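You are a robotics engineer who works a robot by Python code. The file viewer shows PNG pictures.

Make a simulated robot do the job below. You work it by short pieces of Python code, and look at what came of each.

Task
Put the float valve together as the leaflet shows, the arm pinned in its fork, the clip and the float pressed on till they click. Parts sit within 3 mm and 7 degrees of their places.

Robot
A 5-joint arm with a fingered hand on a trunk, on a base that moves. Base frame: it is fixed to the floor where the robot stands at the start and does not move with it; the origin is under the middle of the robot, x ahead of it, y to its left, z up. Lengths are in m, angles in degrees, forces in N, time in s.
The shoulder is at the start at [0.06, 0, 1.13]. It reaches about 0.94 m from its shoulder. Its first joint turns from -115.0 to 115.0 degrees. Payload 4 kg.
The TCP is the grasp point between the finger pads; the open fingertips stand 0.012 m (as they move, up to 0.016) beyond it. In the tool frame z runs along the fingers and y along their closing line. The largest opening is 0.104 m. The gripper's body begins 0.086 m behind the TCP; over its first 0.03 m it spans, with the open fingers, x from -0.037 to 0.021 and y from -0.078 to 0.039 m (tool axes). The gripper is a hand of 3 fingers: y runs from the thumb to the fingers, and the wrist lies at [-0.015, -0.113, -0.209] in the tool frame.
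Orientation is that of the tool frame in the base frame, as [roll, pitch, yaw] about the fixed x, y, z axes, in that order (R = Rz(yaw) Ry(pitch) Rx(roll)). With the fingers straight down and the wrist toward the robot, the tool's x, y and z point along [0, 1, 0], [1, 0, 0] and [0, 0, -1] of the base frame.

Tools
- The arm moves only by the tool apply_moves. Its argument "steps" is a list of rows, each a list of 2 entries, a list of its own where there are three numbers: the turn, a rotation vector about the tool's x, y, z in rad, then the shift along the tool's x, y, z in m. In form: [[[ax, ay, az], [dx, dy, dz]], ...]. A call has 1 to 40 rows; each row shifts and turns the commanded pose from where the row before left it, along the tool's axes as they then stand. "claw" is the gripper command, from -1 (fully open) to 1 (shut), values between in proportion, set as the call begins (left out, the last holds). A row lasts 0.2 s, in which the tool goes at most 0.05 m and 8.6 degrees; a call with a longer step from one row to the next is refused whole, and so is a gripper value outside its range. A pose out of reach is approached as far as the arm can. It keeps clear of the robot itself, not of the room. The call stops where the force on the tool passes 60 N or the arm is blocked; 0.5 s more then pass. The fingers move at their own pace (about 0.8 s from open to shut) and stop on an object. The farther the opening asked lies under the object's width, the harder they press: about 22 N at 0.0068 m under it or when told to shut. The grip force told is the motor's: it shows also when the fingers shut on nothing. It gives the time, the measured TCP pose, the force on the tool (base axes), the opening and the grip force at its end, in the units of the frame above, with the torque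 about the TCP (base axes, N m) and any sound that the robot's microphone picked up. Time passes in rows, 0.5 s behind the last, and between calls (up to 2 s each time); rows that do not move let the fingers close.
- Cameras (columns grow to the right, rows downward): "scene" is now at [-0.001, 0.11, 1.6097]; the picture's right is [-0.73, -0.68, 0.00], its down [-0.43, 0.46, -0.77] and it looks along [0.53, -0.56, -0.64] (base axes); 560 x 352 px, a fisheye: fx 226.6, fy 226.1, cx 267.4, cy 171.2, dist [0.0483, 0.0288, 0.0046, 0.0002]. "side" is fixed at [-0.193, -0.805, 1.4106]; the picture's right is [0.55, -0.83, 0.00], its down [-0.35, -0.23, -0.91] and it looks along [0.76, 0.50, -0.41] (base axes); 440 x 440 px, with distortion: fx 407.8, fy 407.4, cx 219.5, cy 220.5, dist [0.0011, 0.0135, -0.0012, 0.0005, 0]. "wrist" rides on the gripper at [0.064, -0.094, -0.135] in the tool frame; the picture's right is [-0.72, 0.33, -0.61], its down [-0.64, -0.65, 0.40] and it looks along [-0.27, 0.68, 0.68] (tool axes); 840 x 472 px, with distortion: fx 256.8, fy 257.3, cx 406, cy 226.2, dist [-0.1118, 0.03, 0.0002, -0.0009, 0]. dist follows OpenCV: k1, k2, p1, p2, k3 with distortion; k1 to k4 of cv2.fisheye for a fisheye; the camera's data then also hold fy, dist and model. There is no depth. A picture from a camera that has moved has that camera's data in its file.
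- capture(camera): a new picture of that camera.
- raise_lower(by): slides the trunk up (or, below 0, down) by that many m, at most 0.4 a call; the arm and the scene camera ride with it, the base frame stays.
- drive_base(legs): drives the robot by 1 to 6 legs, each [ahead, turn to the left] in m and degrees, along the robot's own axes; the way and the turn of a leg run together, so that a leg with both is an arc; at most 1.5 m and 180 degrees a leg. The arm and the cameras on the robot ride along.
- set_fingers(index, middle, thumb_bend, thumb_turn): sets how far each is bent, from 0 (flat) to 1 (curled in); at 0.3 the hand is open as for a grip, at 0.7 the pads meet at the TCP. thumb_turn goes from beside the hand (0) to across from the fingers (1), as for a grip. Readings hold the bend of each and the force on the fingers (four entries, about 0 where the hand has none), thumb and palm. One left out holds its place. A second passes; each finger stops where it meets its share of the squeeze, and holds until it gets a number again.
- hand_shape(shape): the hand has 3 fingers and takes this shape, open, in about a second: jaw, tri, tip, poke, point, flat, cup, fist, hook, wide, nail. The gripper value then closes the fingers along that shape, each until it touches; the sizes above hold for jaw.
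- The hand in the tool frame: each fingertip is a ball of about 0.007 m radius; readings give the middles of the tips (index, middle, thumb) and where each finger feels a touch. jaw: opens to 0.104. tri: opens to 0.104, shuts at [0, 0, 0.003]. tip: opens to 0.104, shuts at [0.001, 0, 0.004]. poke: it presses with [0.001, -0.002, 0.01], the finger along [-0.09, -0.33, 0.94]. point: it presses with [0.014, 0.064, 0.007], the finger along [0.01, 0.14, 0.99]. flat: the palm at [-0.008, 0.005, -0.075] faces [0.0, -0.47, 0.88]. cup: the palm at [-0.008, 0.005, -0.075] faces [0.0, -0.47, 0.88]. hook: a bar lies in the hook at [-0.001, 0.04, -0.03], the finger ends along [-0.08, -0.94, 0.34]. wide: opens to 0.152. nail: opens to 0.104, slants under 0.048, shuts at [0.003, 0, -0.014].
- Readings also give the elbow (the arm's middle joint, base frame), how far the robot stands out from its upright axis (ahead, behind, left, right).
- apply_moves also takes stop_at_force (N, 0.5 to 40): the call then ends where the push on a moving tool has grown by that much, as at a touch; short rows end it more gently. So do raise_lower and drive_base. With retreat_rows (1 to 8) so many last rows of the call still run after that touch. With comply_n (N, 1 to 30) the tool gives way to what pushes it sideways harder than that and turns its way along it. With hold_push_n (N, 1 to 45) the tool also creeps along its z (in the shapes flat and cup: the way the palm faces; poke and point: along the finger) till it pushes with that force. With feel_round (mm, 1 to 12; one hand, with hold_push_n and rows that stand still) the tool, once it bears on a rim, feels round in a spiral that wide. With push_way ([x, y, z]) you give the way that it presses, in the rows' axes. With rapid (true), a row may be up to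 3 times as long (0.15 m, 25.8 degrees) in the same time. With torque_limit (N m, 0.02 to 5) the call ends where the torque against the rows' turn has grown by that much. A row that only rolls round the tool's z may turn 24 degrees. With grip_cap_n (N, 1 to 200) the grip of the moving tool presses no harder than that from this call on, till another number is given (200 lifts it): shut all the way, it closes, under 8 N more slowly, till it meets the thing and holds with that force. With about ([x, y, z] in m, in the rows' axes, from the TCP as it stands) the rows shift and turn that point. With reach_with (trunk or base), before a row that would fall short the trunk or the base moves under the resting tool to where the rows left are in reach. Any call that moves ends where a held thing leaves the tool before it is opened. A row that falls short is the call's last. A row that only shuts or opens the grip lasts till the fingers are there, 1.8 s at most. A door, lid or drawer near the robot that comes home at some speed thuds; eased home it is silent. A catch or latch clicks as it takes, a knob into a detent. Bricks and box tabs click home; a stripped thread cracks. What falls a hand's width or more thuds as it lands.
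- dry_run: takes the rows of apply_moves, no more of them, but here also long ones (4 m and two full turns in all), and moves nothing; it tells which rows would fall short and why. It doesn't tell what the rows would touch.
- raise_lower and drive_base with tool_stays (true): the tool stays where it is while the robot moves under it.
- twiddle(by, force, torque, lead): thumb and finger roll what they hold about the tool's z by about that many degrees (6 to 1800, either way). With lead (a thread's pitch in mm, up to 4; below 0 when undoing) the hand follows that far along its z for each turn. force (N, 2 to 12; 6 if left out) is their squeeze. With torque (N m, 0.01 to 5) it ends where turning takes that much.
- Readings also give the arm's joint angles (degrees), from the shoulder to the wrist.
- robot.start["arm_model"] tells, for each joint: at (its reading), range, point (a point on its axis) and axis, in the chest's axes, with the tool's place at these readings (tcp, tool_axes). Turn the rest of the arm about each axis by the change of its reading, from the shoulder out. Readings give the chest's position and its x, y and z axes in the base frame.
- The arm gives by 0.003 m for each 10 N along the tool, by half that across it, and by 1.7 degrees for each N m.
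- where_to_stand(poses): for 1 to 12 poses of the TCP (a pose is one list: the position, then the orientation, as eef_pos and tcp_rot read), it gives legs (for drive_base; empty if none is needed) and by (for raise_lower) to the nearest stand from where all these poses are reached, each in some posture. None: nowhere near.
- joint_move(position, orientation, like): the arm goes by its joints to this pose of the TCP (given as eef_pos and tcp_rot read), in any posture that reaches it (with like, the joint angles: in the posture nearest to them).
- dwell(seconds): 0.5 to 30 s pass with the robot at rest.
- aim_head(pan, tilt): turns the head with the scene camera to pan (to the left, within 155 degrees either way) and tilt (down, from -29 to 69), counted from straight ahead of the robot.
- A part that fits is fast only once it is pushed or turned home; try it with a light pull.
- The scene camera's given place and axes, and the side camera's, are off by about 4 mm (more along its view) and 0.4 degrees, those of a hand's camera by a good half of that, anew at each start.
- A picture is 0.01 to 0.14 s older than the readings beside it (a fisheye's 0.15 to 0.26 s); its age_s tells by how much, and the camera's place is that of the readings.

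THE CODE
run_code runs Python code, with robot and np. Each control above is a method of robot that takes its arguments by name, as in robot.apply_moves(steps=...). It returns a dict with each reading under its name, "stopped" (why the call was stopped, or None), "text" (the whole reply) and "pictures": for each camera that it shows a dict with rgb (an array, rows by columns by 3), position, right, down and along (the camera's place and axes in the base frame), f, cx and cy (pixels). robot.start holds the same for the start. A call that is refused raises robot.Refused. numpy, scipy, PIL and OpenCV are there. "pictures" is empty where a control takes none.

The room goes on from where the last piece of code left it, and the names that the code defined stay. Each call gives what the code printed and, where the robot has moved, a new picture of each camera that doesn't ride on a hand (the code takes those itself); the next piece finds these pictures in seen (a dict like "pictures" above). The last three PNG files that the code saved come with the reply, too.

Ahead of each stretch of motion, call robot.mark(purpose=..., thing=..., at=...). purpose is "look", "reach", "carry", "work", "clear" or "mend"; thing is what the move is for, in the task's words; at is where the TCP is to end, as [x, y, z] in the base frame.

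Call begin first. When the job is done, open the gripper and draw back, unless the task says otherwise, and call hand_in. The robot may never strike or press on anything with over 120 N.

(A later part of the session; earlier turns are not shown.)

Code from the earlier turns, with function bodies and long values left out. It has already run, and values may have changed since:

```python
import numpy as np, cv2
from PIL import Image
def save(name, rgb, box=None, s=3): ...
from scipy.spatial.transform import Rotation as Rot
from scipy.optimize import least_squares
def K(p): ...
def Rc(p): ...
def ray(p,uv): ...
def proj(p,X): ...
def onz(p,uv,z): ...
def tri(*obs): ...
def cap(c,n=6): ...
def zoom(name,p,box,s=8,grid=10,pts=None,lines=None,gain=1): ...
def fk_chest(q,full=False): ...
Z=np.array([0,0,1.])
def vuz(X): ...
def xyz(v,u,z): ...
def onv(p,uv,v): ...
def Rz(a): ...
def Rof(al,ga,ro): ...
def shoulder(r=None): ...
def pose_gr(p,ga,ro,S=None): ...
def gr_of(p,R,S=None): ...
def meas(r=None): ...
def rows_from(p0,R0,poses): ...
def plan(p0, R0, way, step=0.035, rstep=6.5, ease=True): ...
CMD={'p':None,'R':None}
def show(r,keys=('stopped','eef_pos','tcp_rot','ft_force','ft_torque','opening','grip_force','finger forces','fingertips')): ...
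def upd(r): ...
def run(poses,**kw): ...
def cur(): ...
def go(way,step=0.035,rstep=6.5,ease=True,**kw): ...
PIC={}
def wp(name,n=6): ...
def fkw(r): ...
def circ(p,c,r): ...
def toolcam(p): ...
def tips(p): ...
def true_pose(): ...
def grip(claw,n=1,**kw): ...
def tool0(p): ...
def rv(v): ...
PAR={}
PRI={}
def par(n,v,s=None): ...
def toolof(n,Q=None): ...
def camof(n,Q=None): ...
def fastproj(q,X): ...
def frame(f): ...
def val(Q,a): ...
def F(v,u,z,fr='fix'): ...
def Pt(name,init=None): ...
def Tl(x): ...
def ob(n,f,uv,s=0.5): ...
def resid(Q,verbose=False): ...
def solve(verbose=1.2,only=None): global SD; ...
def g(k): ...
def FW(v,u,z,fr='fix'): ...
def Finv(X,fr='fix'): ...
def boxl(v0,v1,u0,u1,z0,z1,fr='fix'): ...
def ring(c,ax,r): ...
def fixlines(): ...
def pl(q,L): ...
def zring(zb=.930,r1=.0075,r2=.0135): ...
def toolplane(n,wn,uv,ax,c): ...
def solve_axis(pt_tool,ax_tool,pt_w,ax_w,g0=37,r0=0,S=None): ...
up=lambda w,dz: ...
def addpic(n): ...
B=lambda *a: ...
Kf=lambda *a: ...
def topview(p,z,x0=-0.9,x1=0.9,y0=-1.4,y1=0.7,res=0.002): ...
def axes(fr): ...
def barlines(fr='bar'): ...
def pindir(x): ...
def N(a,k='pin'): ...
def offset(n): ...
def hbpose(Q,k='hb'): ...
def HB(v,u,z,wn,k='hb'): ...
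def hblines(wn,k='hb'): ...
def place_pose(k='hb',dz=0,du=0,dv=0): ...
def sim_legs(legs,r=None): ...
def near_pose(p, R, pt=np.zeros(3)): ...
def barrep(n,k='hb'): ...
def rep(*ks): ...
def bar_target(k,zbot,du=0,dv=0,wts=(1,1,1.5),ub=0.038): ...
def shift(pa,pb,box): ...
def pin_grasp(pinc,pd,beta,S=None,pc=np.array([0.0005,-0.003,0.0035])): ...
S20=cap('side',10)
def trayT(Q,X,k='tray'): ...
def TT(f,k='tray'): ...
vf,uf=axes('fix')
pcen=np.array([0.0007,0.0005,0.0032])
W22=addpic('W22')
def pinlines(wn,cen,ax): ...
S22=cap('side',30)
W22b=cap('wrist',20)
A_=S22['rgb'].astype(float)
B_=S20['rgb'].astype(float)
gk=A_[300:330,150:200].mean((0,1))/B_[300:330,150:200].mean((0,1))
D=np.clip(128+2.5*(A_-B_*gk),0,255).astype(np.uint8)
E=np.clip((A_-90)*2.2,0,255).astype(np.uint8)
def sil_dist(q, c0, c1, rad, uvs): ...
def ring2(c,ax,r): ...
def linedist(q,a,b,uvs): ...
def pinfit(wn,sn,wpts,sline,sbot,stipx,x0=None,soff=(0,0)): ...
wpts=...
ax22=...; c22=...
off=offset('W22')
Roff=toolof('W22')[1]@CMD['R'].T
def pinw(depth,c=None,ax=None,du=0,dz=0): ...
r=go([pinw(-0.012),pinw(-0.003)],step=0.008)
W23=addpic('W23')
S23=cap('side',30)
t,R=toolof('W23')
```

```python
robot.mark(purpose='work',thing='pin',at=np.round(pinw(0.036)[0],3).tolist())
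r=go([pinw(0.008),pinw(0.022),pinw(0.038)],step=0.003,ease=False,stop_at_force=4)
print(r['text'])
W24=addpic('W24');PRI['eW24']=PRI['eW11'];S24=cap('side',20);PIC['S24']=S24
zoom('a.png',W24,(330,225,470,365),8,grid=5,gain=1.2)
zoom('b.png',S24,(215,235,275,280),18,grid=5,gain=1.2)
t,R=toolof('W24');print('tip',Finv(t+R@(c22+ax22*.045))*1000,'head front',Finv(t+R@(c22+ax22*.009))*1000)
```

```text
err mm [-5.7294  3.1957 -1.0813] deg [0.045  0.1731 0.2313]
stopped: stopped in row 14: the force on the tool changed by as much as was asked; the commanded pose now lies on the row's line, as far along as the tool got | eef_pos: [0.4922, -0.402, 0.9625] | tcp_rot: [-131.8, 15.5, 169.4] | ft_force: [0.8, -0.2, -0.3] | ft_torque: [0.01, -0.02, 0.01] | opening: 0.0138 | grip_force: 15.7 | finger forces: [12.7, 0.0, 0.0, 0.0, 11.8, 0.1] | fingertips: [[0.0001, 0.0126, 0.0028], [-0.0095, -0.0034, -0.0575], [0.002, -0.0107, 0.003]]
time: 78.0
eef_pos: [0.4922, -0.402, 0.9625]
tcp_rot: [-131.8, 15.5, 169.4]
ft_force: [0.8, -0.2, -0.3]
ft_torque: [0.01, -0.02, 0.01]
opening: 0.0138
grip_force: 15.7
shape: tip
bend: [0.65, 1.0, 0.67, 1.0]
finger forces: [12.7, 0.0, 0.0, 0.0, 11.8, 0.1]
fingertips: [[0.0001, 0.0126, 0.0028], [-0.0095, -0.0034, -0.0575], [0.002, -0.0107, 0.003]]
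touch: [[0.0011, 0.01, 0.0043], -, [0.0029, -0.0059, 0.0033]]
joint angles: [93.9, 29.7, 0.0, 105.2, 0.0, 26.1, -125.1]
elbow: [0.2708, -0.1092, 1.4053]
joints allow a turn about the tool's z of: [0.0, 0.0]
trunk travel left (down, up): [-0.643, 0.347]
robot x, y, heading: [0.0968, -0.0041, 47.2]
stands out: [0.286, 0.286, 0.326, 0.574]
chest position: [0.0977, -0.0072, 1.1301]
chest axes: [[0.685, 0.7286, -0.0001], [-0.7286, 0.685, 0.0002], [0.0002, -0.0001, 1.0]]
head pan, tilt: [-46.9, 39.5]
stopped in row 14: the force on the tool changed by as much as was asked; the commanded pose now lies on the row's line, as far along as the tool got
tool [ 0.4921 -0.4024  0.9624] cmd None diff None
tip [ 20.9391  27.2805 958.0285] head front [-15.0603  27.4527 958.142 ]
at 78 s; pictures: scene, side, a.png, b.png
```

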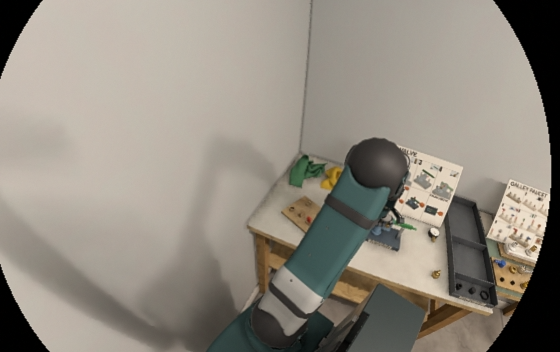

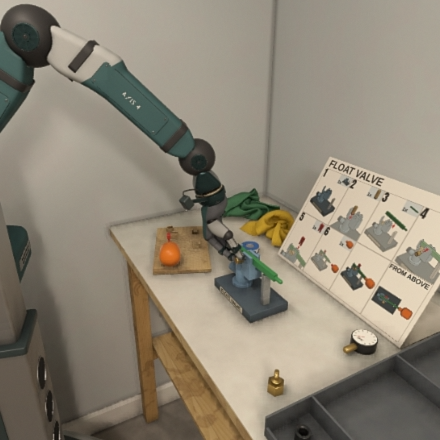

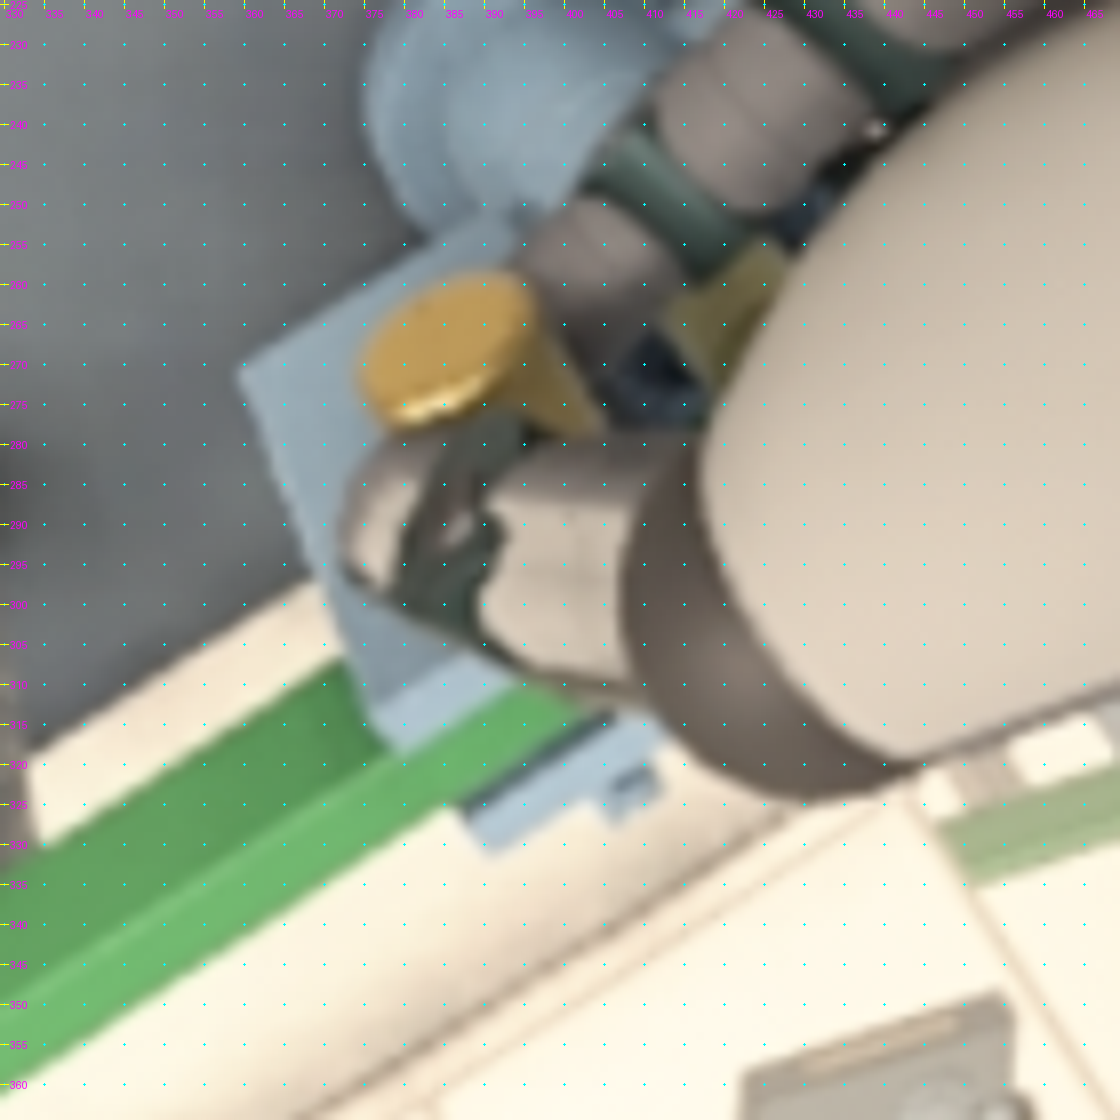

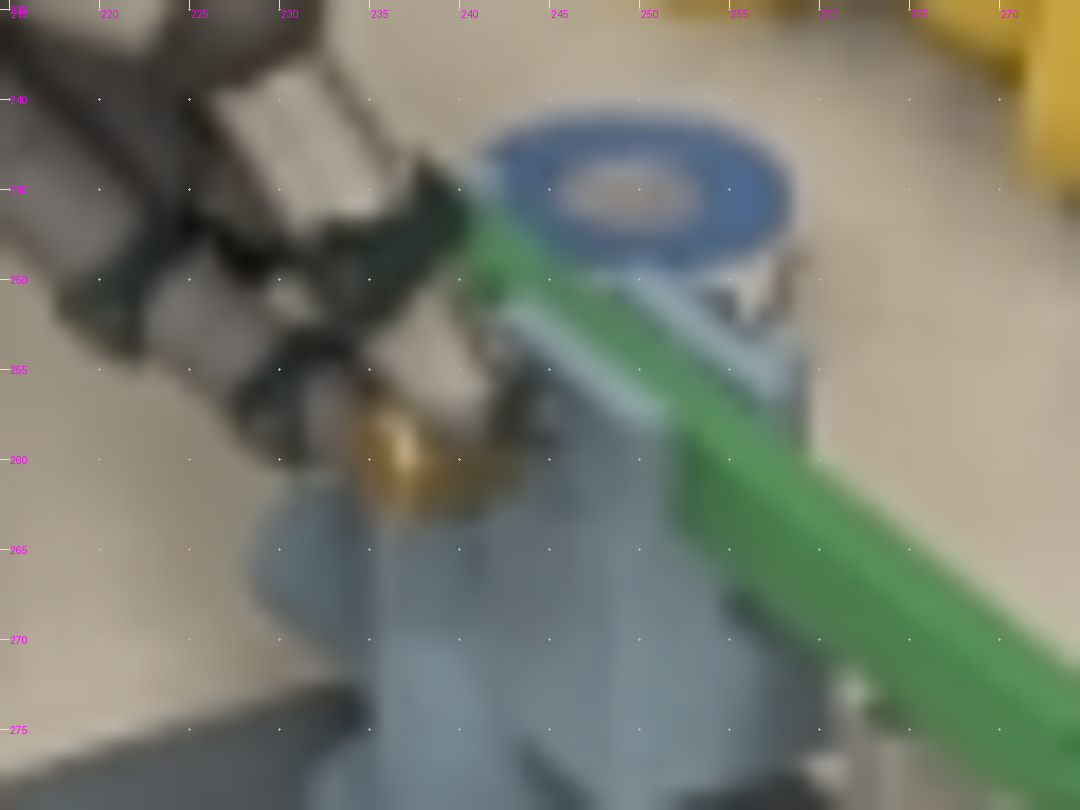

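```python
p24,R24=toolof('W24');gq=gr_of(p24,R24);CMD['p']=p24;CMD['R']=pose_gr(p24,gq[1],gq[2])
r=grip(0.45)
idx=np.array([0.0003,0.012,0.004])
def pushw(vface,tip=idx): return solve_axis(tip+ax22*0.007,ax22,FW(vface,g('hu'),g('hz')),vf,17,-124)
wb=(p24-vf*0.017,gq[1],gq[2])
r=go([wb],step=0.012)
r=go([pushw(-0.0375)],step=0.005,claw=0.8)
W25=addpic('W25');PRI['eW25']=PRI['eW11'];S25=cap('side',20);PIC['S25']=S25
zoom('a.png',W25,(330,225,470,365),8,grid=5,gain=1.2)
zoom('b.png',S25,(215,235,275,280),18,grid=5,gain=1.2)
t,R=toolof('W25');print('index',Finv(t+R@np.array(r['fingertips'][0]))*1000)
```

```text
stopped: None | eef_pos: [0.4917, -0.4019, 0.9625] | tcp_rot: [-131.8, 15.5, 169.3] | ft_force: [-0.1, 0.2, 0.2] | ft_torque: [0.03, 0.0, 0.03] | opening: 0.0304 | grip_force: 0.0 | finger forces: [0.0, 0.0, 0.0, 0.1, 0.0, 0.1] | fingertips: [[0.0014, 0.0206, 0.004], [-0.0099, -0.0034, -0.0505], [0.0016, -0.0217, 0.0037]]
err mm [0.0337 1.3307 0.5048] deg [ 0.0264 -0.1783 -0.474 ]
stopped: None | eef_pos: [0.4771, -0.3931, 0.9629] | tcp_rot: [-131.8, 15.6, 168.4] | ft_force: [-0.1, -0.5, 0.3] | ft_torque: [-0.01, -0.01, 0.01] | opening: 0.0305 | grip_force: 0.0 | finger forces: [0.0, 0.0, 0.1, 0.0, 0.0, 0.0] | fingertips: [[0.0014, 0.0206, 0.004], [-0.0094, -0.004, -0.0477], [-0.0007, -0.0221, 0.0027]]
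err mm [ 0.5741  0.48   -0.4233] deg [ 0.0758 -0.1466 -0.2298]
stopped: None | eef_pos: [0.4694, -0.3992, 0.9705] | tcp_rot: [-131.2, 15.6, 169.1] | ft_force: [0.1, -0.9, 0.0] | ft_torque: [0.01, 0.0, -0.03] | opening: 0.0124 | grip_force: 0.5 | finger forces: [0.0, 0.1, 0.0, 0.1, 0.0, 0.0] | fingertips: [[0.0021, 0.006, 0.0027], [-0.0086, -0.0041, -0.0485], [0.0009, -0.0096, 0.0007]]
tool [ 0.469  -0.3997  0.9712] cmd [ 0.4688 -0.3997  0.9709] diff [0.1505 0.0006 0.2815]
index [-46.4847  30.0416 964.5789]
at 81 s; pictures: scene, side, a.png, b.png
```

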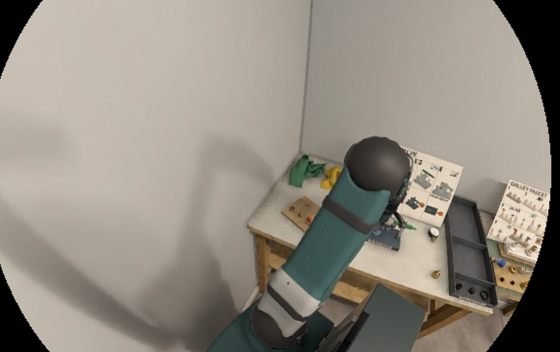

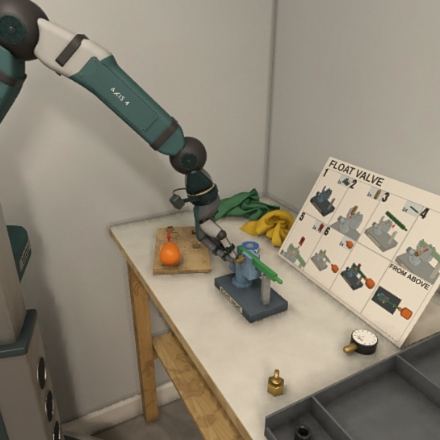

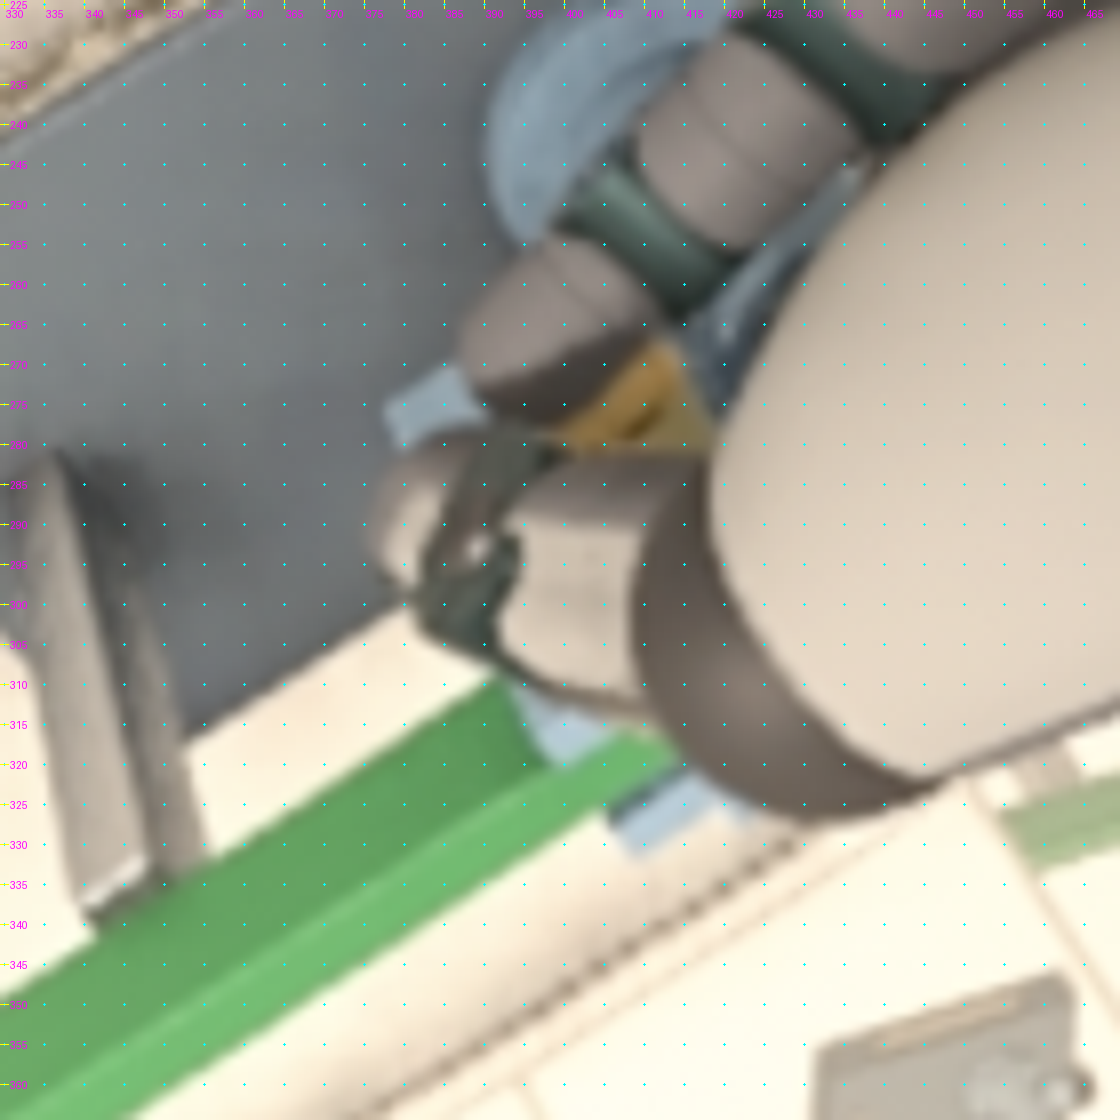

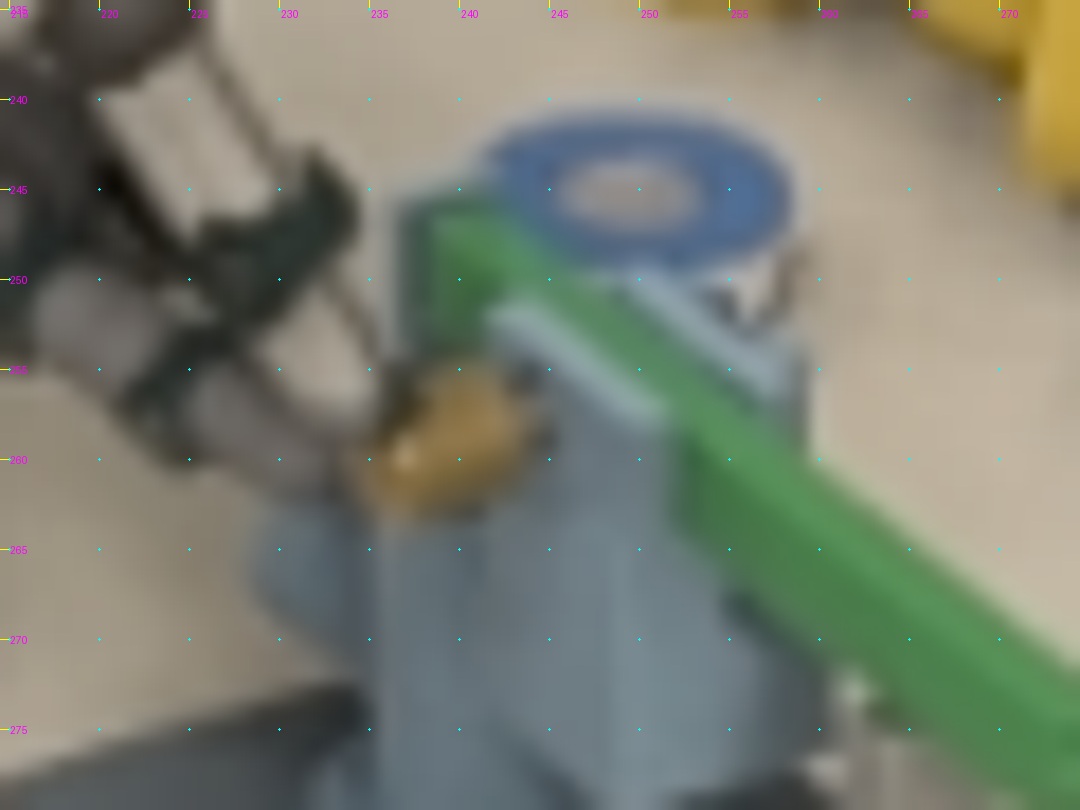

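```python
off=np.zeros(3);tipi=np.array(r['fingertips'][0])
r=go([pushw(-0.0345,tipi),pushw(-0.023,tipi)],step=0.0025,ease=False,stop_at_force=4)
print(r['text'])
W26=addpic('W26');PRI['eW26']=PRI['eW11'];S26=cap('side',20);PIC['S26']=S26
zoom('a.png',W26,(330,225,470,365),8,grid=5,gain=1.2)
zoom('b.png',S26,(215,235,275,280),18,grid=5,gain=1.2,lines=pl(camof('S26'),[ring(FW(v,g('hu'),g('hz')),vf,.0078) for v in(-.012,-.028)]))
t,R=toolof('W26');print('index',Finv(t+R@np.array(r['fingertips'][0]))*1000)
print(shift(S25,S26,(236,259,246,266)),shift(S20,S26,(245,295,290,325)))
```

```text
err mm [-8.0634  6.7101 -1.3107] deg [ 0.0142 -0.1241 -0.1495]
stopped: stopped in row 7: the force on the tool changed by as much as was asked; the commanded pose now lies on the row's line, as far along as the tool got | eef_pos: [0.4772, -0.3975, 0.9649] | tcp_rot: [-131.5, 15.7, 169.1] | ft_force: [-0.6, -0.5, -0.6] | ft_torque: [-0.02, 0.02, -0.01] | opening: 0.0109 | grip_force: 0.1 | finger forces: [0.1, 0.0, 0.0, 0.1, 0.1, 0.1] | fingertips: [[0.0014, 0.0115, 0.0045], [-0.0092, -0.0036, -0.0475], [-0.0006, -0.0135, 0.0034]]
time: 83.2
eef_pos: [0.4772, -0.3975, 0.9649]
tcp_rot: [-131.5, 15.7, 169.1]
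ft_force: [-0.6, -0.5, -0.6]
ft_torque: [-0.02, 0.02, -0.01]
opening: 0.0109
grip_force: 0.1
shape: tip
bend: [0.66, 0.93, 0.66, 1.0]
finger forces: [0.1, 0.0, 0.0, 0.1, 0.1, 0.1]
fingertips: [[0.0014, 0.0115, 0.0045], [-0.0092, -0.0036, -0.0475], [-0.0006, -0.0135, 0.0034]]
joint angles: [94.8, 27.6, 0.0, 108.2, 0.0, 24.8, -125.5]
elbow: [0.2637, -0.1063, 1.4139]
joints allow a turn about the tool's z of: [0.0, 0.0]
trunk travel left (down, up): [-0.643, 0.347]
robot x, y, heading: [0.0968, -0.0041, 47.2]
stands out: [0.286, 0.286, 0.326, 0.563]
chest position: [0.0978, -0.0073, 1.1301]
chest axes: [[0.685, 0.7286, 0.0], [-0.7286, 0.685, 0.0003], [0.0002, -0.0002, 1.0]]
head pan, tilt: [-46.9, 39.5]
stopped in row 7: the force on the tool changed by as much as was asked; the commanded pose now lies on the row's line, as far along as the tool got
tool [ 0.4773 -0.3983  0.9656] cmd None diff None
index [-38.4191  22.107  954.0827]
(array([0.6532, 0.418 ]), 0.618) (array([ 0.0079, -0.0131]), 1.0)
at 83 s; pictures: scene, side, a.png, b.png
```

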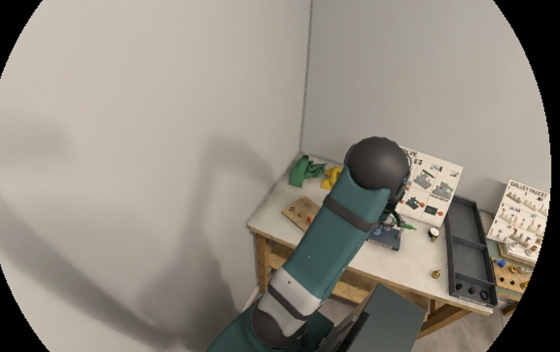

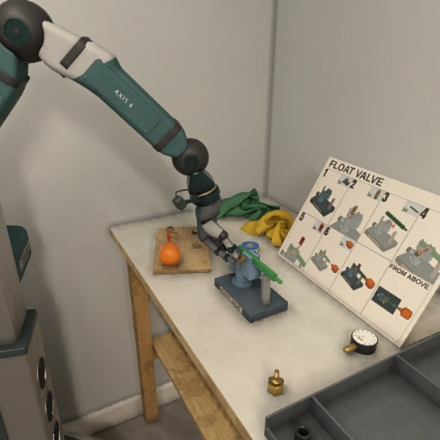

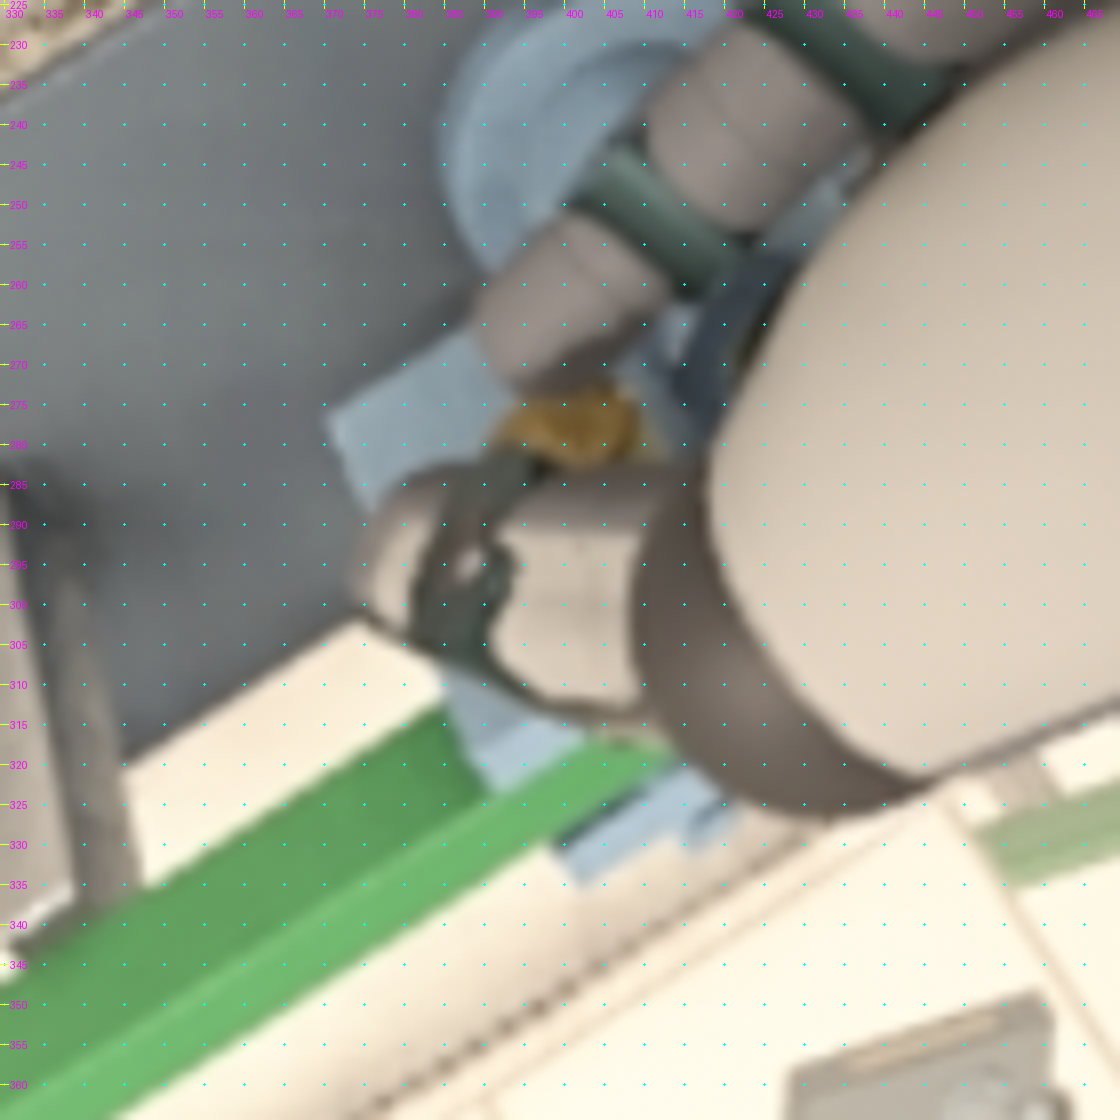

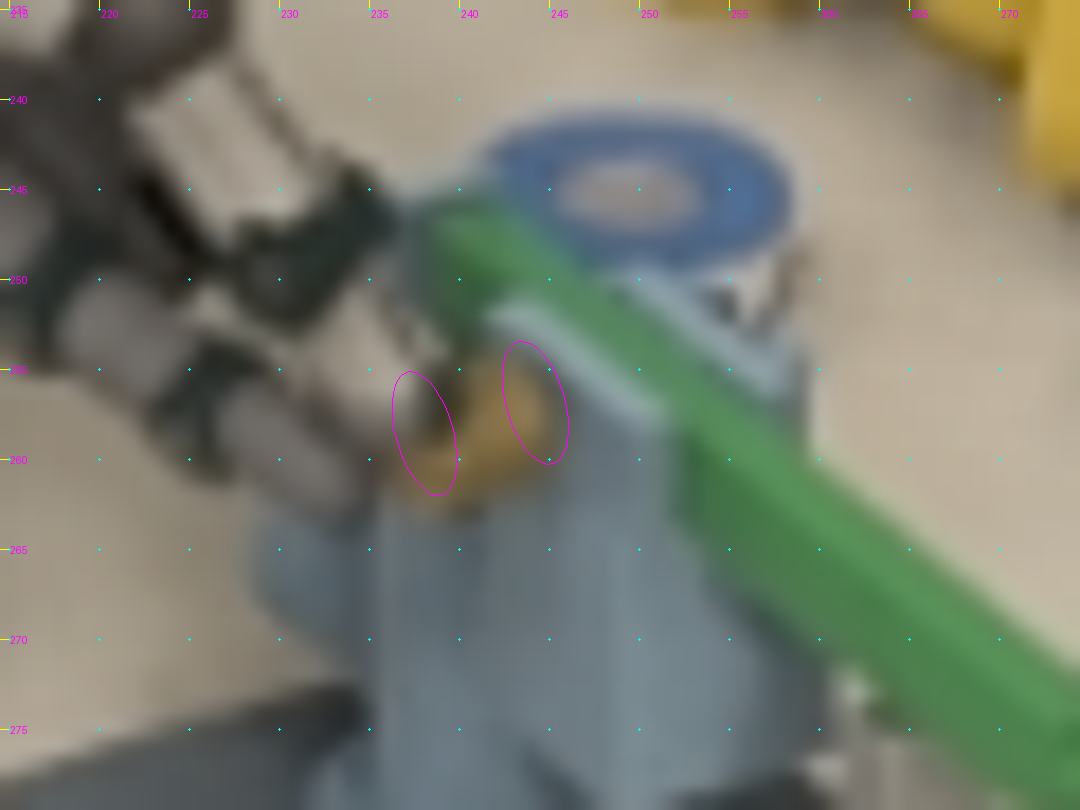

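```python
p26,R26=toolof('W26');gq=gr_of(p26,R26);CMD['p']=p26;CMD['R']=pose_gr(p26,gq[1],gq[2])
robot.mark(purpose='clear',thing='pin',at=np.round(p26-vf*0.04+Z*0.03-uf*0.035,3).tolist())
r=go([(p26-vf*0.014+Z*0.002,gq[1],gq[2]),(p26-vf*0.045+Z*0.022-uf*0.035,gq[1]+3,gq[2]+14)],step=0.02)
W27=addpic('W27');PRI['eW27']=PRI['eW11'];S27=cap('side',20);PIC['S27']=S27
save('a.png',W27['rgb'],None,1.6)
c=fastproj(camof('W27'),FW(-0.005,0.026,.96)[None])[0];print(c)
zoom('b.png',W27,(c[0]-45,c[1]-40,c[0]+45,c[1]+40),13,grid=5,gain=1.1)
zoom('c.png',S27,(225,240,270,275),24,grid=5,gain=1.2,lines=pl(camof('S27'),[ring(FW(v,g('hu'),g('hz')),vf,.0078) for v in(-.012,-.028)]))
```

```text
err mm [1.2461 0.3929 2.273 ] deg [-0.1371 -0.218  -0.0917]
stopped: None | eef_pos: [0.4553, -0.3459, 0.9899] | tcp_rot: [-134.3, 21.0, 157.1] | ft_force: [0.2, -1.4, -0.3] | ft_torque: [0.01, 0.0, 0.02] | opening: 0.0109 | grip_force: 0.0 | finger forces: [0.1, 0.0, 0.1, 0.0, 0.0, 0.0] | fingertips: [[0.0014, 0.0115, 0.0045], [-0.0092, -0.0036, -0.0475], [-0.0006, -0.0135, 0.0034]]
tool [ 0.4545 -0.3463  0.9895] cmd [ 0.4541 -0.3463  0.9876] diff [ 0.4554 -0.0119  1.8759]
[403.862  322.6228]
at 84 s; pictures: scene, side, a.png, b.png, c.png
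```

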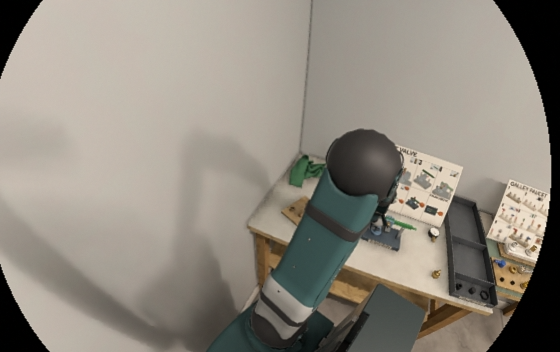

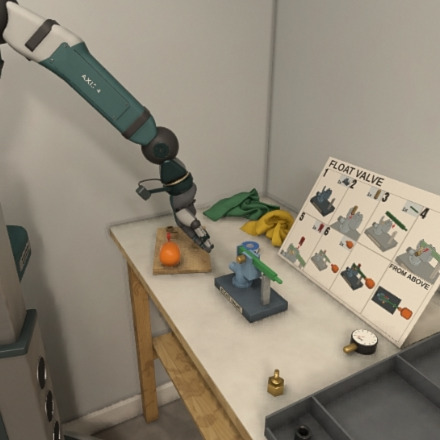

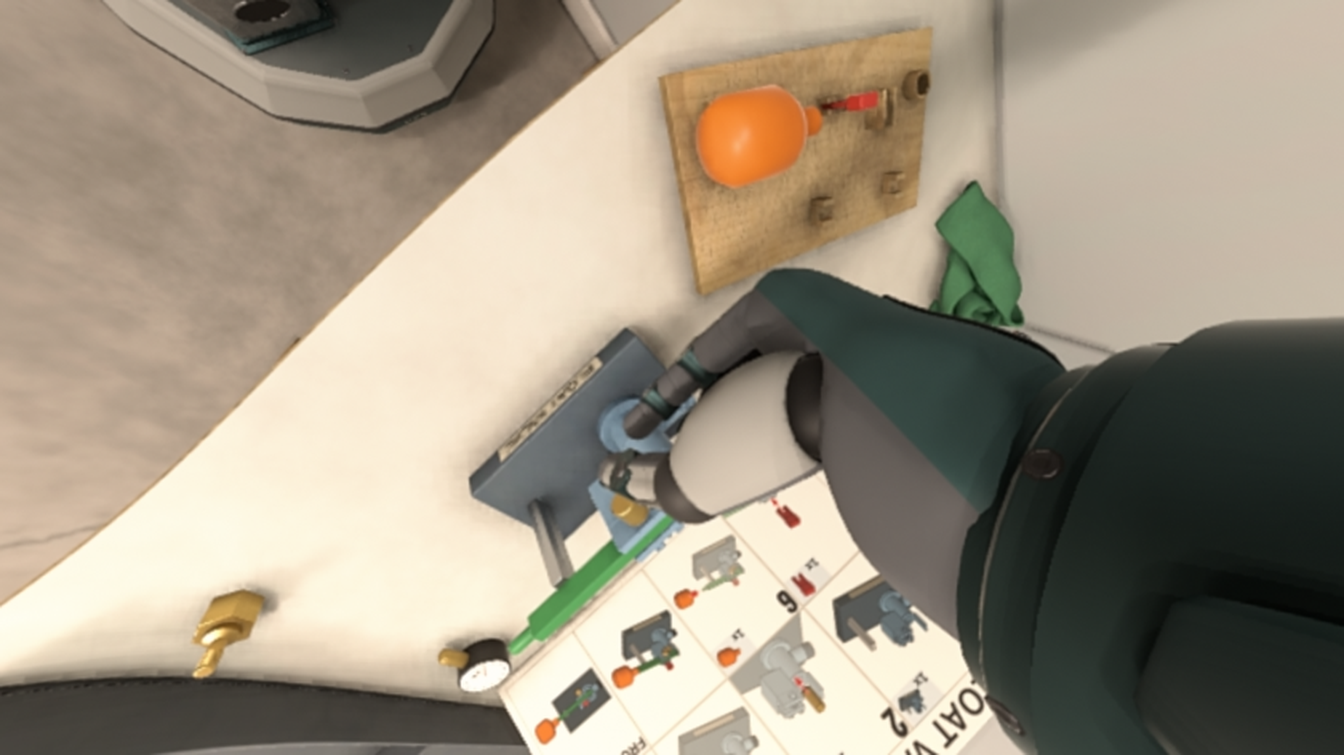

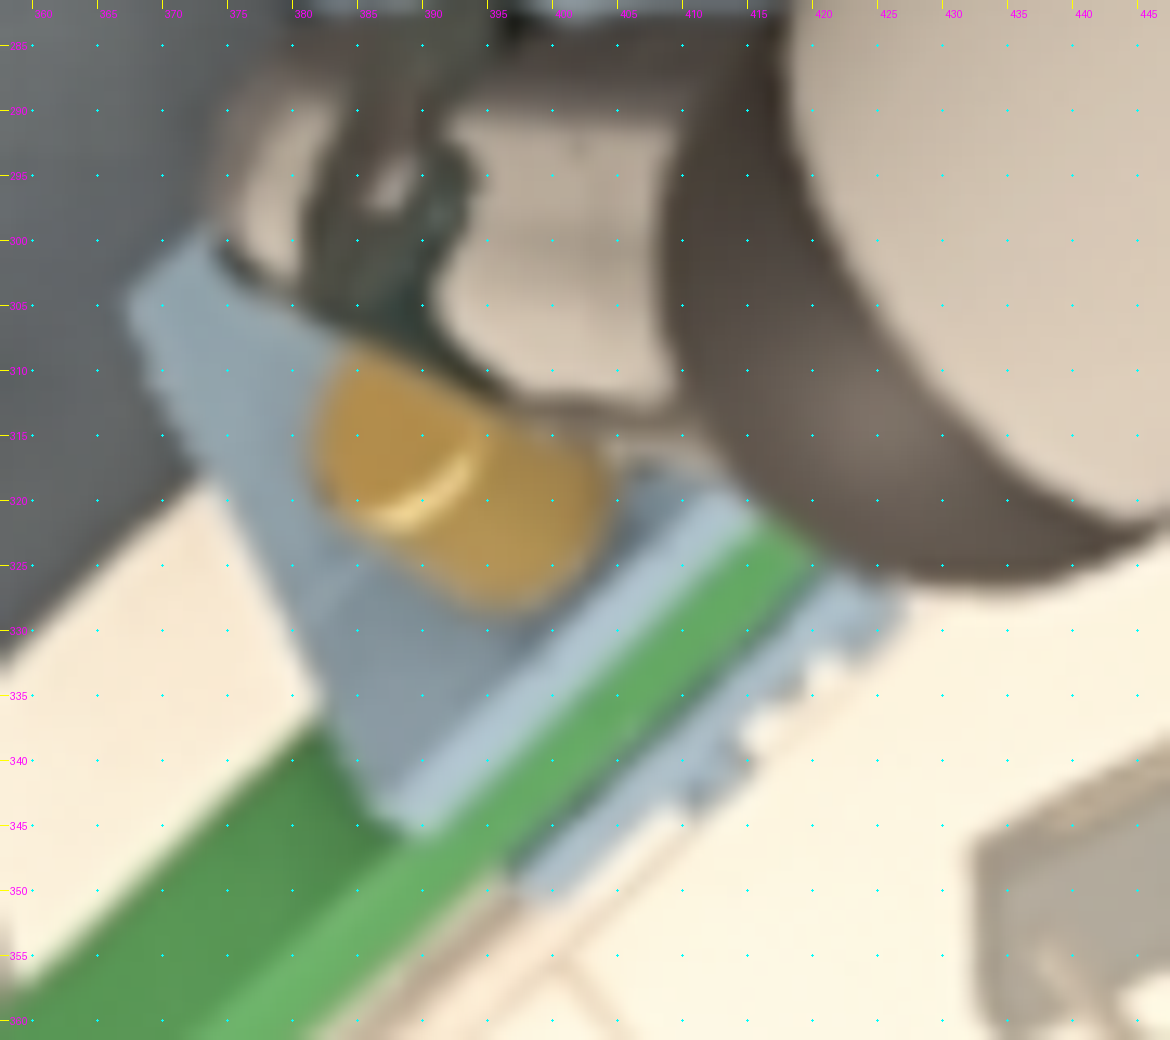

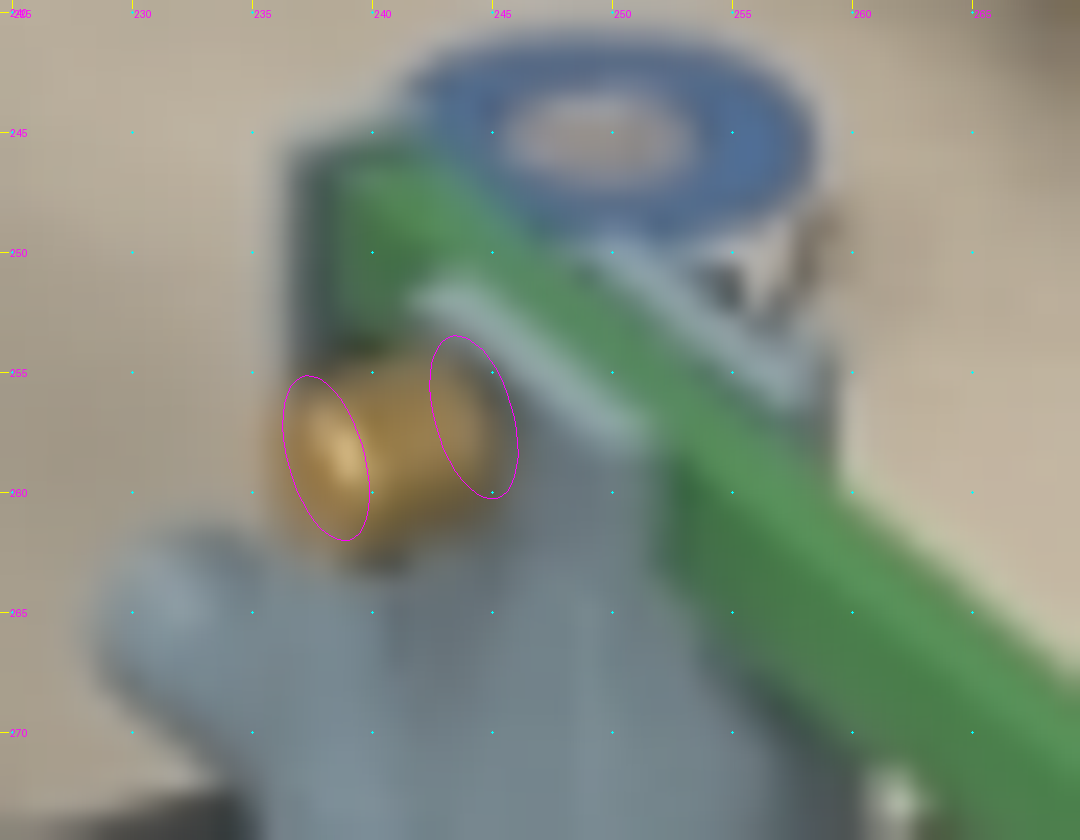

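```python
for a,uv,s in [(('-c2','cu1','zc'),(387,344),1),(('-c1','cu1','zc'),(390,346.8),.7),(('c2','cu1','zc'),(399.7,351.7),.6),(('c1','cu1','zc'),(396.8,349.3),.8),(('gv','gu0','gz'),(427.7,328.3),.8),(('gv','gu1','gz'),(411.5,344.7),.8),(('-bw','u1','zb'),(295.5,308.3),1.2),(('-bw','u0','zb'),(396,210.5),1.5)]: ob('W27',F(*a),uv,s)
solve(verbose=2,only=['eW27']);rep('eW27')
def headfit(wn,wpts,sn=None,spts=None):
    def geo(x):
        ax=vf+uf*x[3]+Z*x[4];ax/=np.linalg.norm(ax);c=FW(x[0],x[1],x[2]);return c-ax*.016,c,ax
    def f(x):
        a,b,ax=geo(x);o=[sil_dist(camof(wn),a,b,.0082,wpts)/.4]
        if sn: o.append(sil_dist(camof(sn),a,b,.0082,spts)/.4)
        mid=Finv(b+ax*.012);o.append([(mid[1]-g('hu'))/.0005,(mid[2]-g('hz')+.0002)/.0005,x[3]/.03,(x[4]-.03)/.03]);return np.concatenate(o)
    s=least_squares(f,[-.013,g('hu'),g('hz'),0,.03],x_scale=[1e-3]*3+[.02]*2);print(s.x*1000,np.sqrt(np.diag(np.linalg.inv(s.jac.T@s.jac)))*1000,np.round(s.fun,1));return geo(s.x)
a,b,ax=headfit('W27',[(381.5,316),(383,310.5),(384,321.5),(390,325.7),(396,329),(400,327.5),(404,322.5),(405,318)],'S27',[(235.3,258),(237,255.6),(241.5,254.2),(245.3,258),(243,261.8),(239,263.2)])
zoom('b.png',W27,(370,300,435,355),18,grid=0,gain=1.1,lines=pl(camof('W27'),[ring(a,ax,.0079),ring(b,ax,.0079),ring(b+ax*.0296,ax,.0036),ring(b+ax*.036,ax,.002)]+fixlines()))
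im=Image.fromarray(W22['rgb']).crop((300,330,520,472)).resize((1320,852),Image.LANCZOS).rotate(215,expand=True,resample=Image.BICUBIC);im.save('a.png')
```

```text
W11 Ttc3 [-1.1 -1.7]
cost 149.01530796646617 925
eW27 [-0.4  1.9 -0.4  0.6  0.5  0.1]±[0.6 0.6 0.5 2.1 2.1 2. ]
[-13.3568  26.1748 958.5348  13.6724  51.1264] [ 0.3937  0.2038  0.2896 16.9706 20.3152] [-1.2 -0.5 -0.3 -0.1  0.5 -0.  -0.6 -0.8  0.8  0.1  0.  -0.4  0.7  0.9 -0.  -0.5  0.5  0.7]
at 84 s; pictures: b.png, a.png
```

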